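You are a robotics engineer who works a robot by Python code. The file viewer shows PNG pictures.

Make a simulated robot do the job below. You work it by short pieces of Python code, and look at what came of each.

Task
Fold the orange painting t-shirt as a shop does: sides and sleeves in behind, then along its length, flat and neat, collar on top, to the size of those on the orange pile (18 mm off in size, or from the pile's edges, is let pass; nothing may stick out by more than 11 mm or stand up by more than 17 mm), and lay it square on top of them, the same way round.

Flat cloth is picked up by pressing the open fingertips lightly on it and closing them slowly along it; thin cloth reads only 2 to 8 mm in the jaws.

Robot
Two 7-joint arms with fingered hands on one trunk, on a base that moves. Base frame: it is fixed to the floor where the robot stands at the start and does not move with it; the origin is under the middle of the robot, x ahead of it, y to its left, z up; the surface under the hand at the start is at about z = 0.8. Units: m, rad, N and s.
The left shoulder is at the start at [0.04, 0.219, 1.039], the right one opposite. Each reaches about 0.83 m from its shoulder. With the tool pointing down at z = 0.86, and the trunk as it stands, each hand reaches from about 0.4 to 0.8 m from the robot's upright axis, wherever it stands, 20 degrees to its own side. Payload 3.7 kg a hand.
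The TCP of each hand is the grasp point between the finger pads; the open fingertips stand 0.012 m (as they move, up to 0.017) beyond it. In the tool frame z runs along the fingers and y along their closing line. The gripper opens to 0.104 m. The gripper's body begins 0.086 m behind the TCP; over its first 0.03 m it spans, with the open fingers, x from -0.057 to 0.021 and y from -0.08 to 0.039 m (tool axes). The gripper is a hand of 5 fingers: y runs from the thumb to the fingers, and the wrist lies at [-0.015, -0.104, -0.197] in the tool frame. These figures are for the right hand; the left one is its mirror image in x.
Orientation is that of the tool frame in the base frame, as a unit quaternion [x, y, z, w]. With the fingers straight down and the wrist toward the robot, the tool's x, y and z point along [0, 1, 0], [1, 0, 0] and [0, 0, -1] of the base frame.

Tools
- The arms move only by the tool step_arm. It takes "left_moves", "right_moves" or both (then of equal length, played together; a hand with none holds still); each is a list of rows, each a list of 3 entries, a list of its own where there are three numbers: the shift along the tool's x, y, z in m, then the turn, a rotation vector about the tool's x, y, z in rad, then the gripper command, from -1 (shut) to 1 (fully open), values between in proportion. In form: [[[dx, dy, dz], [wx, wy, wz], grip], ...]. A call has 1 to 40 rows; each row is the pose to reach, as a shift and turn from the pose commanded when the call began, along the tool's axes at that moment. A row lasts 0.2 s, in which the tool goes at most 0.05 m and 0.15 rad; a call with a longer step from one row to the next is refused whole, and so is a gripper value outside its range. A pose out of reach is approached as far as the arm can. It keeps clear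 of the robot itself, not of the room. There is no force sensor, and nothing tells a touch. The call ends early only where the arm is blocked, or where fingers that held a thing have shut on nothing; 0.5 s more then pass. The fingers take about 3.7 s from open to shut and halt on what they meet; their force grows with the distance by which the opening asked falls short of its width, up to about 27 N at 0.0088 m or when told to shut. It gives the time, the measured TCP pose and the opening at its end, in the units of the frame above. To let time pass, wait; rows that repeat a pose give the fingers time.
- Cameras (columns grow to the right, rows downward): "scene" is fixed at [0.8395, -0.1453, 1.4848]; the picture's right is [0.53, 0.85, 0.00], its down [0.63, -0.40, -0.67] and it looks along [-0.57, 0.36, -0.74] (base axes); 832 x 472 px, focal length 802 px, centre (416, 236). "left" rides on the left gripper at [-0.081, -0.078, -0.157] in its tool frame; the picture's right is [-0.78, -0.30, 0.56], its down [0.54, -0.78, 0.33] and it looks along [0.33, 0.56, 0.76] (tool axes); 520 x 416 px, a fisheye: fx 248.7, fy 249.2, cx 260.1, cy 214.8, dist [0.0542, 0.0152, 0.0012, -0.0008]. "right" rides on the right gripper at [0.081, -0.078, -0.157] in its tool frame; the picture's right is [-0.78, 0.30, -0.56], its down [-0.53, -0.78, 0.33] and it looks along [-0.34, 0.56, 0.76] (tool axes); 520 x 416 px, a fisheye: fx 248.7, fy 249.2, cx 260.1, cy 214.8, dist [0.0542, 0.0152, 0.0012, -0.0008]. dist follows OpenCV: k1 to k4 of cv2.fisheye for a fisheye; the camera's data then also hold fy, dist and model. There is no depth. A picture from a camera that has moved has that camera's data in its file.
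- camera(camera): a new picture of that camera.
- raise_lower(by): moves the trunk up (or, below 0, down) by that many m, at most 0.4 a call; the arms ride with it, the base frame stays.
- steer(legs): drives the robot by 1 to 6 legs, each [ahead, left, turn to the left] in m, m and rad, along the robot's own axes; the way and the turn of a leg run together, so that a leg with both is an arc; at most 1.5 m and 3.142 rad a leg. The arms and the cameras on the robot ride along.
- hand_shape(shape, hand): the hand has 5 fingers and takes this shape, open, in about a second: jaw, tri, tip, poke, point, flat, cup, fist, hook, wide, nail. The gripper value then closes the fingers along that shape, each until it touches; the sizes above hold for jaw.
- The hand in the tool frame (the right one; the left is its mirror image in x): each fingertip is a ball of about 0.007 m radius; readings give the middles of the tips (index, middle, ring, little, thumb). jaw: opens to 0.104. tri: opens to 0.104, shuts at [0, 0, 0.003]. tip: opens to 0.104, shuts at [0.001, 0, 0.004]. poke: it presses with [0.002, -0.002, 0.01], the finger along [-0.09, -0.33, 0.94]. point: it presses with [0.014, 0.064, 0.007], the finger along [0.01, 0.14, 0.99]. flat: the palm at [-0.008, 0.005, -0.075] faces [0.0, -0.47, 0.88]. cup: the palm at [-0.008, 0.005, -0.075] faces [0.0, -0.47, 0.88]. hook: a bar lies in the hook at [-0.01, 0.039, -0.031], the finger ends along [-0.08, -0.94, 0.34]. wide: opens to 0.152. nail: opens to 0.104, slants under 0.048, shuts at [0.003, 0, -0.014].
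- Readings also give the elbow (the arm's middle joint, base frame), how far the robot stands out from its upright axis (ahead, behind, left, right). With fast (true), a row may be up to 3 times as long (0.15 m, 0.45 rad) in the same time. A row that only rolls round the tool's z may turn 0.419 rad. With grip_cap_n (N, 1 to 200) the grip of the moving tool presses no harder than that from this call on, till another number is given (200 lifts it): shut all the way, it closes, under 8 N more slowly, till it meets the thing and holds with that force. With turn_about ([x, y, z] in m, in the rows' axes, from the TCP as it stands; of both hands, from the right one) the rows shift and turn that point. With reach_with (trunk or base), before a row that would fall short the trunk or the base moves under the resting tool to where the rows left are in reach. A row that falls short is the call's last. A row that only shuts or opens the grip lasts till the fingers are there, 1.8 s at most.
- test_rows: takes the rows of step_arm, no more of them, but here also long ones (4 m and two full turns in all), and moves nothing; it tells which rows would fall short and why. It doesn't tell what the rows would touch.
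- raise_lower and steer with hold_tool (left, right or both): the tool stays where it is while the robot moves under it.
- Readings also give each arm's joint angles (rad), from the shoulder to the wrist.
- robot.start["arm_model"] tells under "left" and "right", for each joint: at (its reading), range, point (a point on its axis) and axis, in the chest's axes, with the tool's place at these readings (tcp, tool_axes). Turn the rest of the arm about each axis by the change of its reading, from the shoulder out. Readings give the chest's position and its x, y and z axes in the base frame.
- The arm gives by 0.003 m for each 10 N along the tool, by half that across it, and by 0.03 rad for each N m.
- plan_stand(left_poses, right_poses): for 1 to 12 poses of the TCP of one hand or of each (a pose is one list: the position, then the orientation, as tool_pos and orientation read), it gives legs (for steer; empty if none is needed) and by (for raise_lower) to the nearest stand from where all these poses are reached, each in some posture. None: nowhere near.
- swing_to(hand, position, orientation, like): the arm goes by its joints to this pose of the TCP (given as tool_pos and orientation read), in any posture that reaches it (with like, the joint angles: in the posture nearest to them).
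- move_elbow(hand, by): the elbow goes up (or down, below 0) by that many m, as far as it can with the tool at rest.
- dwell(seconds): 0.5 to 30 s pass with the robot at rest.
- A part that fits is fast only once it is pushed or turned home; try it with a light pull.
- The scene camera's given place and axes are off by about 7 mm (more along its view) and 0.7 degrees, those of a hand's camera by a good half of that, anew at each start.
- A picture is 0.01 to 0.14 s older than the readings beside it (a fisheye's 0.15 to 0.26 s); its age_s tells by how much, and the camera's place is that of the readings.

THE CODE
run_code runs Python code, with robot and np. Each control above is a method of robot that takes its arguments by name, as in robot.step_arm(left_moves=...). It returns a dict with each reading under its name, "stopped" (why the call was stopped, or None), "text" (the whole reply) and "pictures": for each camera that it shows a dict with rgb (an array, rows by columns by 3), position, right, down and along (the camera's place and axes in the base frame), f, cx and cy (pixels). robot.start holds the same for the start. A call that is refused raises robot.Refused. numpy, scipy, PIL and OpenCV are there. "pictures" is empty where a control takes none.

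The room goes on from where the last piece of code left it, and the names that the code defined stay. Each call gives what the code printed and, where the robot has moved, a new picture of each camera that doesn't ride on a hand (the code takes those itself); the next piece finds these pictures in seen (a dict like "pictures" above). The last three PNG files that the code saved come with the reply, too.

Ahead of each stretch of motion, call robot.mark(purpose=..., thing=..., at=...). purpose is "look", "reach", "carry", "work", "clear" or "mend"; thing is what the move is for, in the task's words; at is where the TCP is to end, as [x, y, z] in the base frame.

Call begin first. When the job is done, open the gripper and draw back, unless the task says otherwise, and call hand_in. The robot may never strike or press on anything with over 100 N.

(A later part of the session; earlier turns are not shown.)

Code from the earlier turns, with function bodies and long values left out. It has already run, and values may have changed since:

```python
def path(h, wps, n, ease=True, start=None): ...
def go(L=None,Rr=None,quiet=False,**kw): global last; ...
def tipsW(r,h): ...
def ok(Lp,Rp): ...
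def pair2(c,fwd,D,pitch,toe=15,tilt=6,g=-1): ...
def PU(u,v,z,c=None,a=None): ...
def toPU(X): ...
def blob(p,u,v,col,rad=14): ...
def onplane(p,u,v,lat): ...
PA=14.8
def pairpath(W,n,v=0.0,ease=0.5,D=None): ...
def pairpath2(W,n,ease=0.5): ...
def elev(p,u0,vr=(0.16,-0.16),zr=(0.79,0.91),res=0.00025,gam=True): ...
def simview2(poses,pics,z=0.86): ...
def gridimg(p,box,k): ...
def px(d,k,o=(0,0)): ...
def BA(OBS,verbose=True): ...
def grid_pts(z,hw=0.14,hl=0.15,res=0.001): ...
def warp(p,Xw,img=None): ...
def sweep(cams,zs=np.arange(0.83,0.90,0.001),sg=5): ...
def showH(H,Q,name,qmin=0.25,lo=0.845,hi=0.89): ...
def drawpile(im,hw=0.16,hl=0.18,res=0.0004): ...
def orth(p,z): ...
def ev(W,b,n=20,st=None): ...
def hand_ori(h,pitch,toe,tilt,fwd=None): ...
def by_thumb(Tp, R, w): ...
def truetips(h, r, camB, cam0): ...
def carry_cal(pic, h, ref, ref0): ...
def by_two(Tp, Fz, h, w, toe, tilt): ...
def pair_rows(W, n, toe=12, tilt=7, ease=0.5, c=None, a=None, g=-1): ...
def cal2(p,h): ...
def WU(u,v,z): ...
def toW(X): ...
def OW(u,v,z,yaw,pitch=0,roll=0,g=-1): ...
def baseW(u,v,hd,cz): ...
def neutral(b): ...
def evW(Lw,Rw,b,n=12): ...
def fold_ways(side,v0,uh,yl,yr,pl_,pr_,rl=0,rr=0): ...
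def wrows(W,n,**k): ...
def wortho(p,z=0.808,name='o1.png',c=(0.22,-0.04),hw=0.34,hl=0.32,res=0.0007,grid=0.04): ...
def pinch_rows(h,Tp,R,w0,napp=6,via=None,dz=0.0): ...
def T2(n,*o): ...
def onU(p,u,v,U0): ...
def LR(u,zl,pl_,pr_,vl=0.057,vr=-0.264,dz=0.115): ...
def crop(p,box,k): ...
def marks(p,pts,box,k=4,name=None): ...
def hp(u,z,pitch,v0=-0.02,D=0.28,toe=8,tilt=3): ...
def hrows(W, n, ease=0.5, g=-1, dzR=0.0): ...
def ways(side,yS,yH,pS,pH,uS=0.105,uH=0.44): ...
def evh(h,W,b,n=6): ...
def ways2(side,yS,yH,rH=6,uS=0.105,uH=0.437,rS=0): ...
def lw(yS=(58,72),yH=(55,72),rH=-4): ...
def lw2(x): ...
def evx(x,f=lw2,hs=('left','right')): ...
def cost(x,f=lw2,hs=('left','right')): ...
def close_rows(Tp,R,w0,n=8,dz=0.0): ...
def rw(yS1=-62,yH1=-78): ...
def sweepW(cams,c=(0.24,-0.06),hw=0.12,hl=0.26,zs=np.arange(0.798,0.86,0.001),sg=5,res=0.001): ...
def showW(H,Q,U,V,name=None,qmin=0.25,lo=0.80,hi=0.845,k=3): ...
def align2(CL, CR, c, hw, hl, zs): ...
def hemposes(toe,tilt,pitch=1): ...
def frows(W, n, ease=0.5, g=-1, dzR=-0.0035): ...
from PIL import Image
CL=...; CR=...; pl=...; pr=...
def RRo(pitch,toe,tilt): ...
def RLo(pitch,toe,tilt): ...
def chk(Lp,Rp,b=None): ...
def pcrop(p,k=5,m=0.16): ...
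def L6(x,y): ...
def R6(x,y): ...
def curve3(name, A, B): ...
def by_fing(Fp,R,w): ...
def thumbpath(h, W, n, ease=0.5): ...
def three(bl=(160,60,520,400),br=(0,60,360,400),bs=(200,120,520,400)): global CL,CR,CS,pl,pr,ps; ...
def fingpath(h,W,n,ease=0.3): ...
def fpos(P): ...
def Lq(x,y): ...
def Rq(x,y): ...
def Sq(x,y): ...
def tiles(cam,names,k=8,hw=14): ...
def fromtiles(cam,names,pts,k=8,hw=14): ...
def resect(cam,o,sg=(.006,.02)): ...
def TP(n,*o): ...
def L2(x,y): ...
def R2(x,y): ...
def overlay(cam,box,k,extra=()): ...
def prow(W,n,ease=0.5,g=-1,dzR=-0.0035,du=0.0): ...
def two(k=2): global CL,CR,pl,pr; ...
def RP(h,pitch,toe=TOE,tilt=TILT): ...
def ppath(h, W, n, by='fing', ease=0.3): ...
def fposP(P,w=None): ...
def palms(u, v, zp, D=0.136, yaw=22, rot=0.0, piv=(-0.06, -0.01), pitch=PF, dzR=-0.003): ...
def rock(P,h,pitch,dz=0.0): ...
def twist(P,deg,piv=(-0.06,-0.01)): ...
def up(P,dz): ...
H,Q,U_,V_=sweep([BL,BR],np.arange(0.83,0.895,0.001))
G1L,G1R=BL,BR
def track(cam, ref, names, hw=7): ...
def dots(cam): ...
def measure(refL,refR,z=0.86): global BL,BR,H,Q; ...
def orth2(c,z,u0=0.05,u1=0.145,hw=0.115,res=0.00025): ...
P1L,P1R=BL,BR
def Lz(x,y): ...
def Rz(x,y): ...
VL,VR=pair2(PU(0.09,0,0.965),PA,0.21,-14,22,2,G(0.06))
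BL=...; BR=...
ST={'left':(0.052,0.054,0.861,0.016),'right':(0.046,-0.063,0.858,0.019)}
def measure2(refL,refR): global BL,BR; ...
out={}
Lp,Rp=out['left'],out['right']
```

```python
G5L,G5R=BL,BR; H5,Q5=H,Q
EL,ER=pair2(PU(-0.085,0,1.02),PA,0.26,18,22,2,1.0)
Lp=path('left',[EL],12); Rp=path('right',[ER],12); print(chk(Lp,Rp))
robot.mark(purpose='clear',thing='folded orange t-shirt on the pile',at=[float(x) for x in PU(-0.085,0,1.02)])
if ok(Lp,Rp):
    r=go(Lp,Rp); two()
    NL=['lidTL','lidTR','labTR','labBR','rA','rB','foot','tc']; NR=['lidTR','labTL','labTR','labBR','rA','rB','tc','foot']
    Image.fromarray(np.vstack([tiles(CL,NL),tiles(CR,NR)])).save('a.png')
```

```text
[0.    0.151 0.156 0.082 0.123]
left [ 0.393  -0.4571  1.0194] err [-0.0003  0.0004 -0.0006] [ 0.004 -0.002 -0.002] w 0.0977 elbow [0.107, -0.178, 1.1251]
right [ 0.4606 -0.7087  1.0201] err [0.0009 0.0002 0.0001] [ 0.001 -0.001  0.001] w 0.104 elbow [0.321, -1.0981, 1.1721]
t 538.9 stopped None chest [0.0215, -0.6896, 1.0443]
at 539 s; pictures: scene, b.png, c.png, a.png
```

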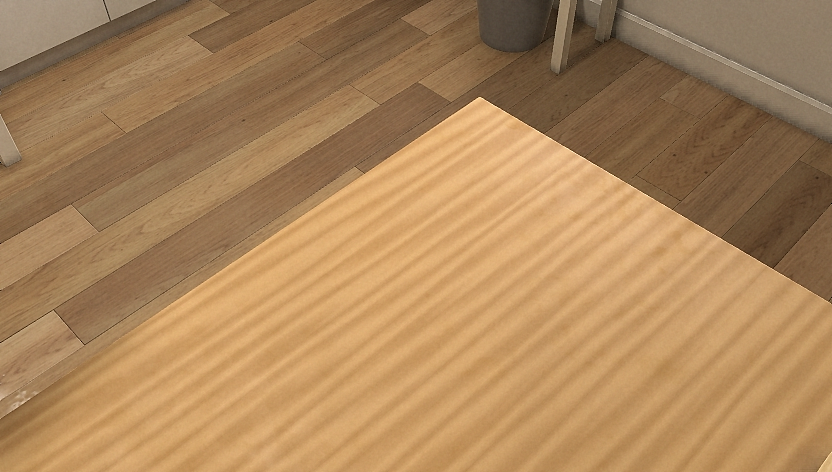

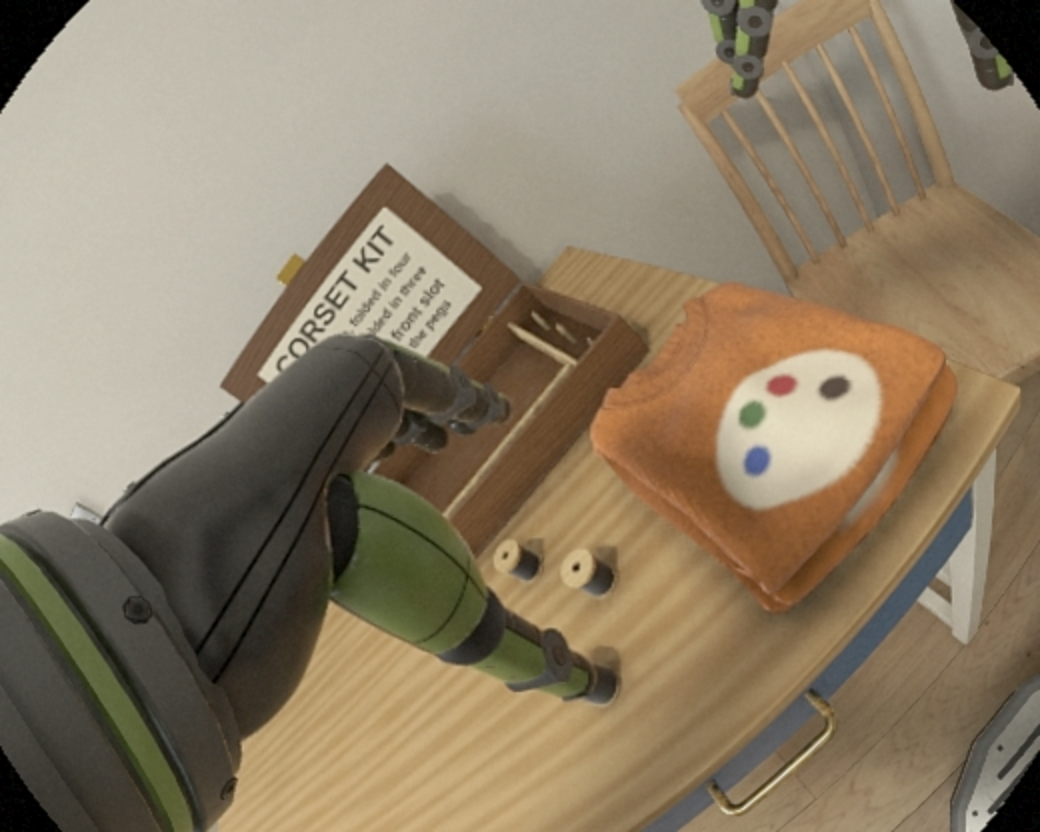

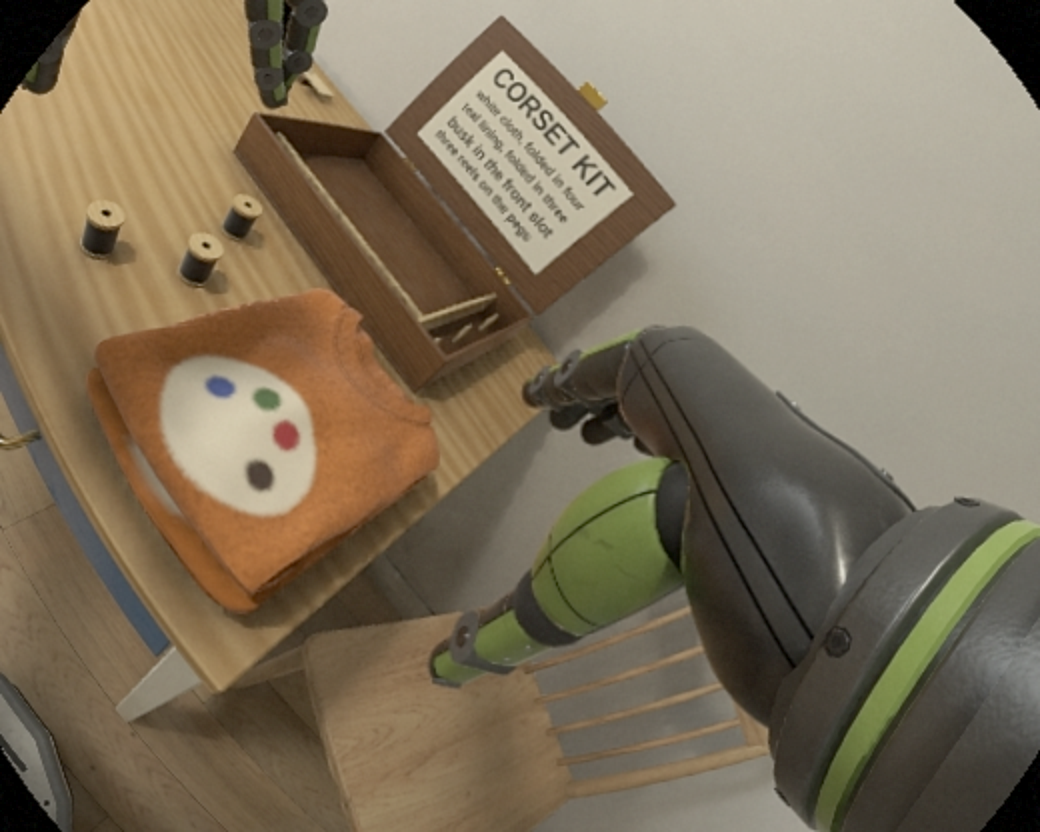

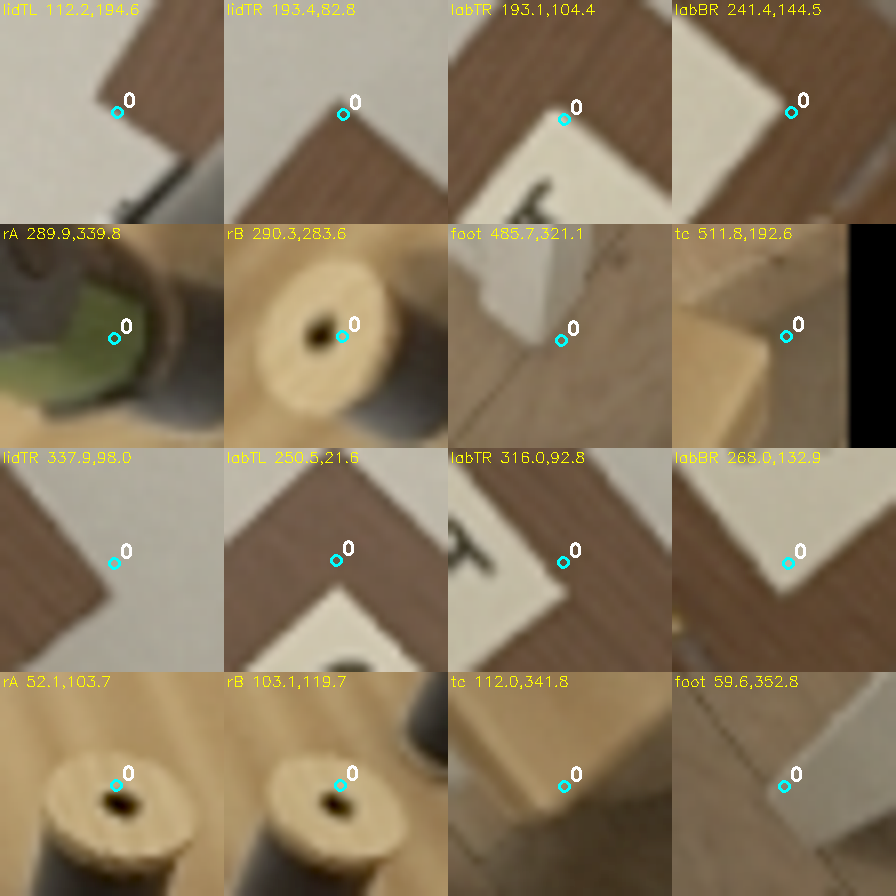

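```python
oL=fromtiles(CL,NL,[(95,100),(339,99),(554,107),(785,105),None,(320,336),(540,349),(770,341)])
oR=fromtiles(CR,NR,[(113,597-448),(337,584-448),(569,593-448),(783,597-448),(121,804-448),(337,805-448),(545,810-448),(767,795-448)])
BL=resect(CL,oL,(.003,.02)); BR=resect(CR,oR,(.003,.02))
a,b_=dots(BL),dots(BR)
for n in a: TP(n,(BL,*a[n]),(BR,*b_[n]))
H,Q,_,_=sweep([BL,BR],np.arange(0.83,0.895,0.001)); showH(H,Q,'a.png')
m=(Q>0.45)&(np.abs(V_)<0.085)&(U_>-0.09)&(U_<0.10)&(H>0.85)&(H<0.89); print(np.percentile(H[m],[2,10,50,90,98]))
Image.fromarray(np.hstack([orth(BL,0.857),orth(BR,0.857)])).save('b.png')
Image.fromarray(np.hstack([crop(pl,(285,130,490,320),4),crop(pr,(30,130,235,320),4)])).save('c.png')
print(toPU(BL['position']),toPU(BR['position']))
```

```text
resect [ 0.0006  0.0014  0.0011 -0.0005  0.0074 -0.0078] dpos(pile) [ 0.0001  0.0007 -0.0017] {'lidTL': np.float64(0.6), 'lidTR': np.float64(0.7), 'labTR': np.float64(0.1), 'labBR': np.float64(0.7), 'rB': np.float64(0.5), 'foot': np.float64(0.1), 'tc': np.float64(0.4)}
resect [ 0.0014 -0.0028 -0.0004  0.01    0.0017 -0.0079] dpos(pile) [0.0013 0.0013 0.0026] {'lidTR': np.float64(0.1), 'labTL': np.float64(0.7), 'labTR': np.float64(0.8), 'labBR': np.float64(0.8), 'rA': np.float64(0.5), 'rB': np.float64(0.3), 'tc': np.float64(0.1), 'foot': np.float64(0.1)}
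blue [-0.0429  0.0318  0.8635] [0.0001 0.0001]
green [-0.0215  0.0081  0.87  ] [0.0001 0.0001]
red [-0.0256 -0.0205  0.8685] [0.0001 0.0001]
black [-0.0589 -0.0345  0.8663] [0.0001 0.0001]
[0.859 0.862 0.866 0.871 0.875]
[-0.22843472  0.09134058  1.1349181 ] [-0.22900592 -0.09208411  1.14191174]
at 539 s; pictures: a.png, b.png, c.png
```

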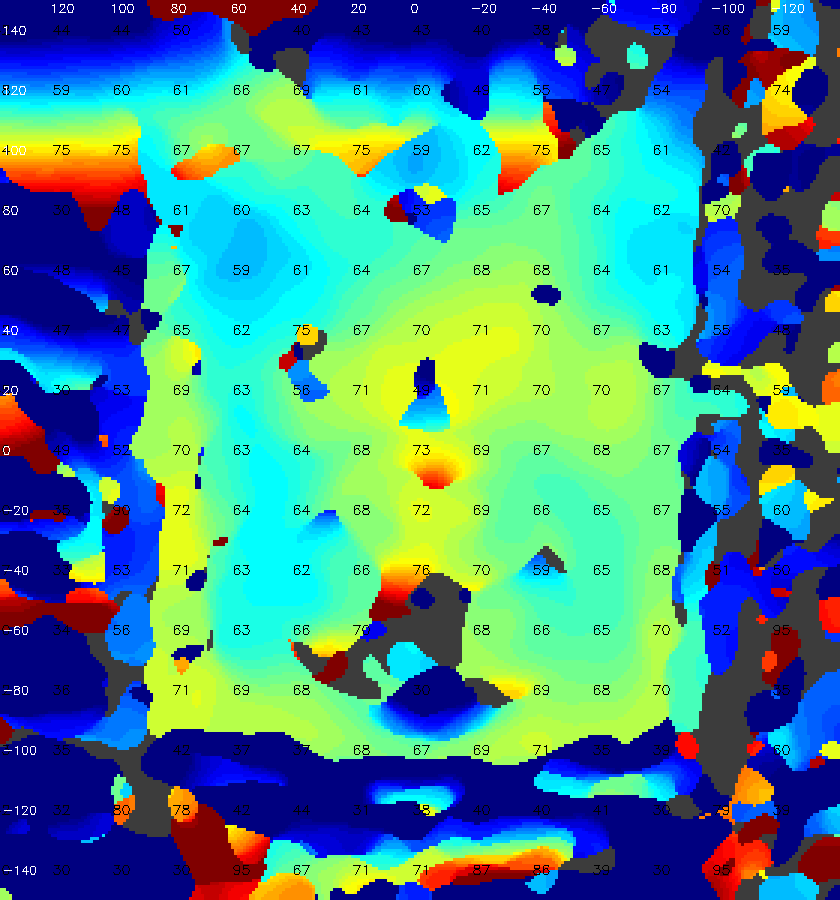

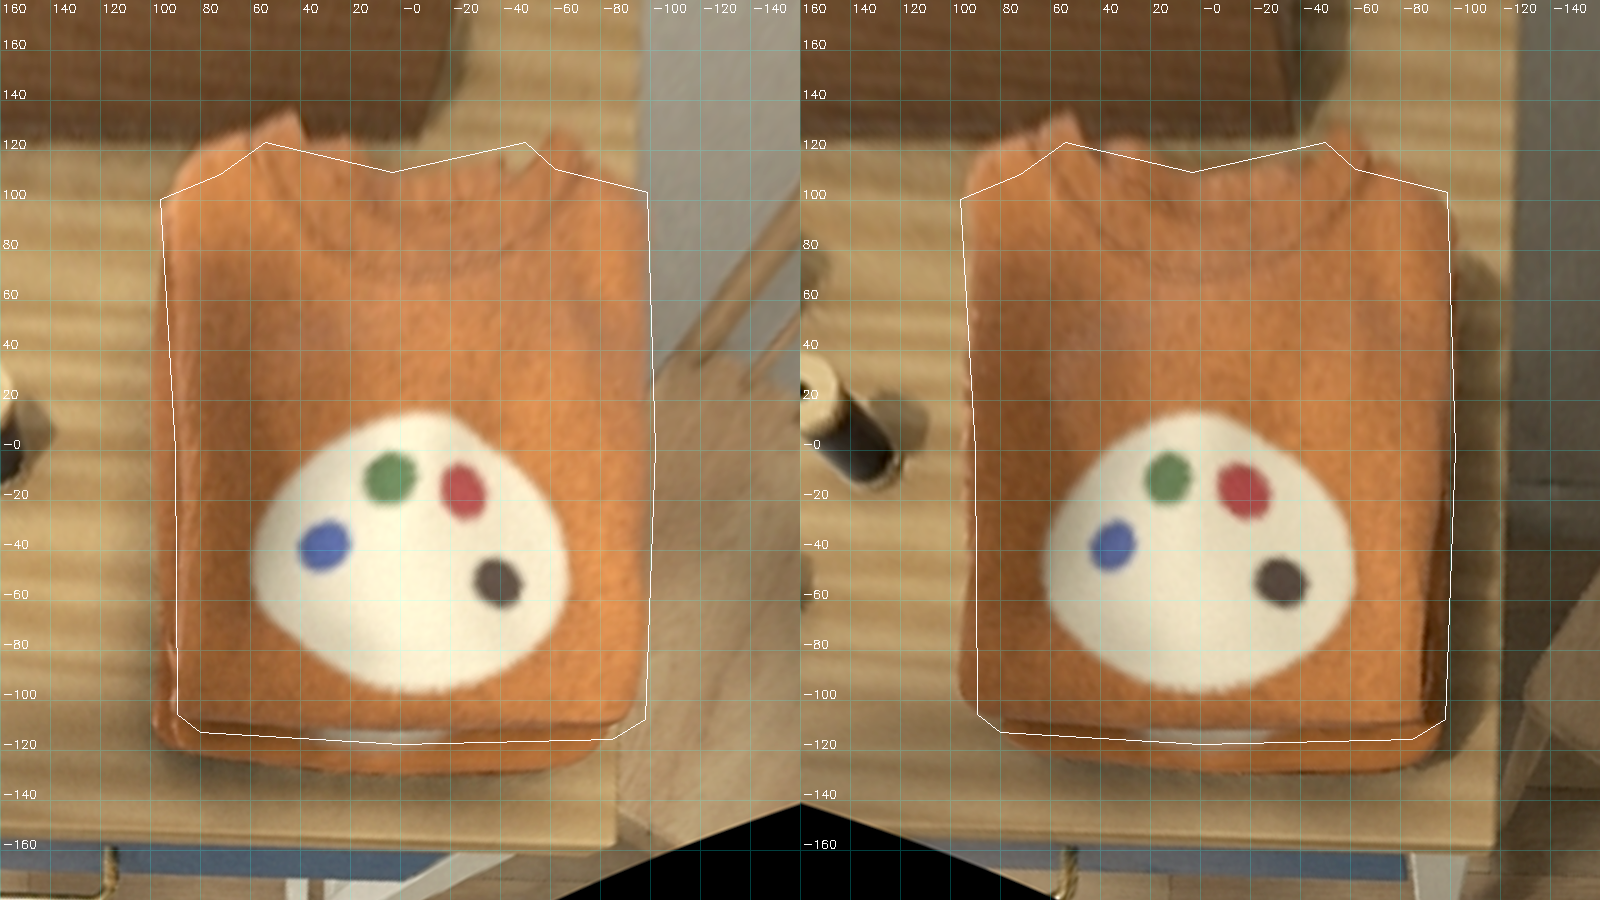

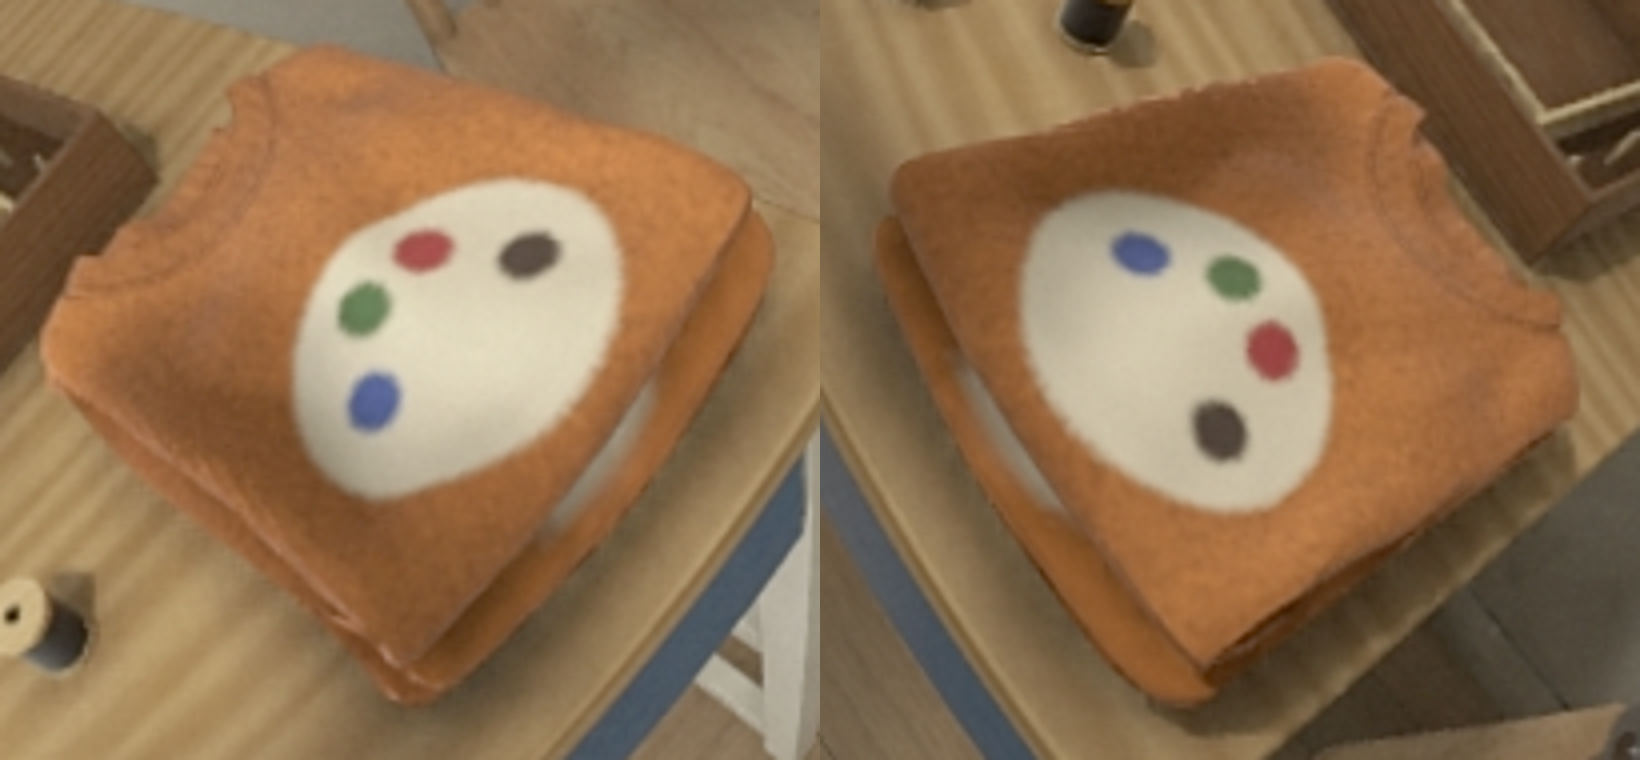

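Request:
hand_in()

```text
Handed in.
```

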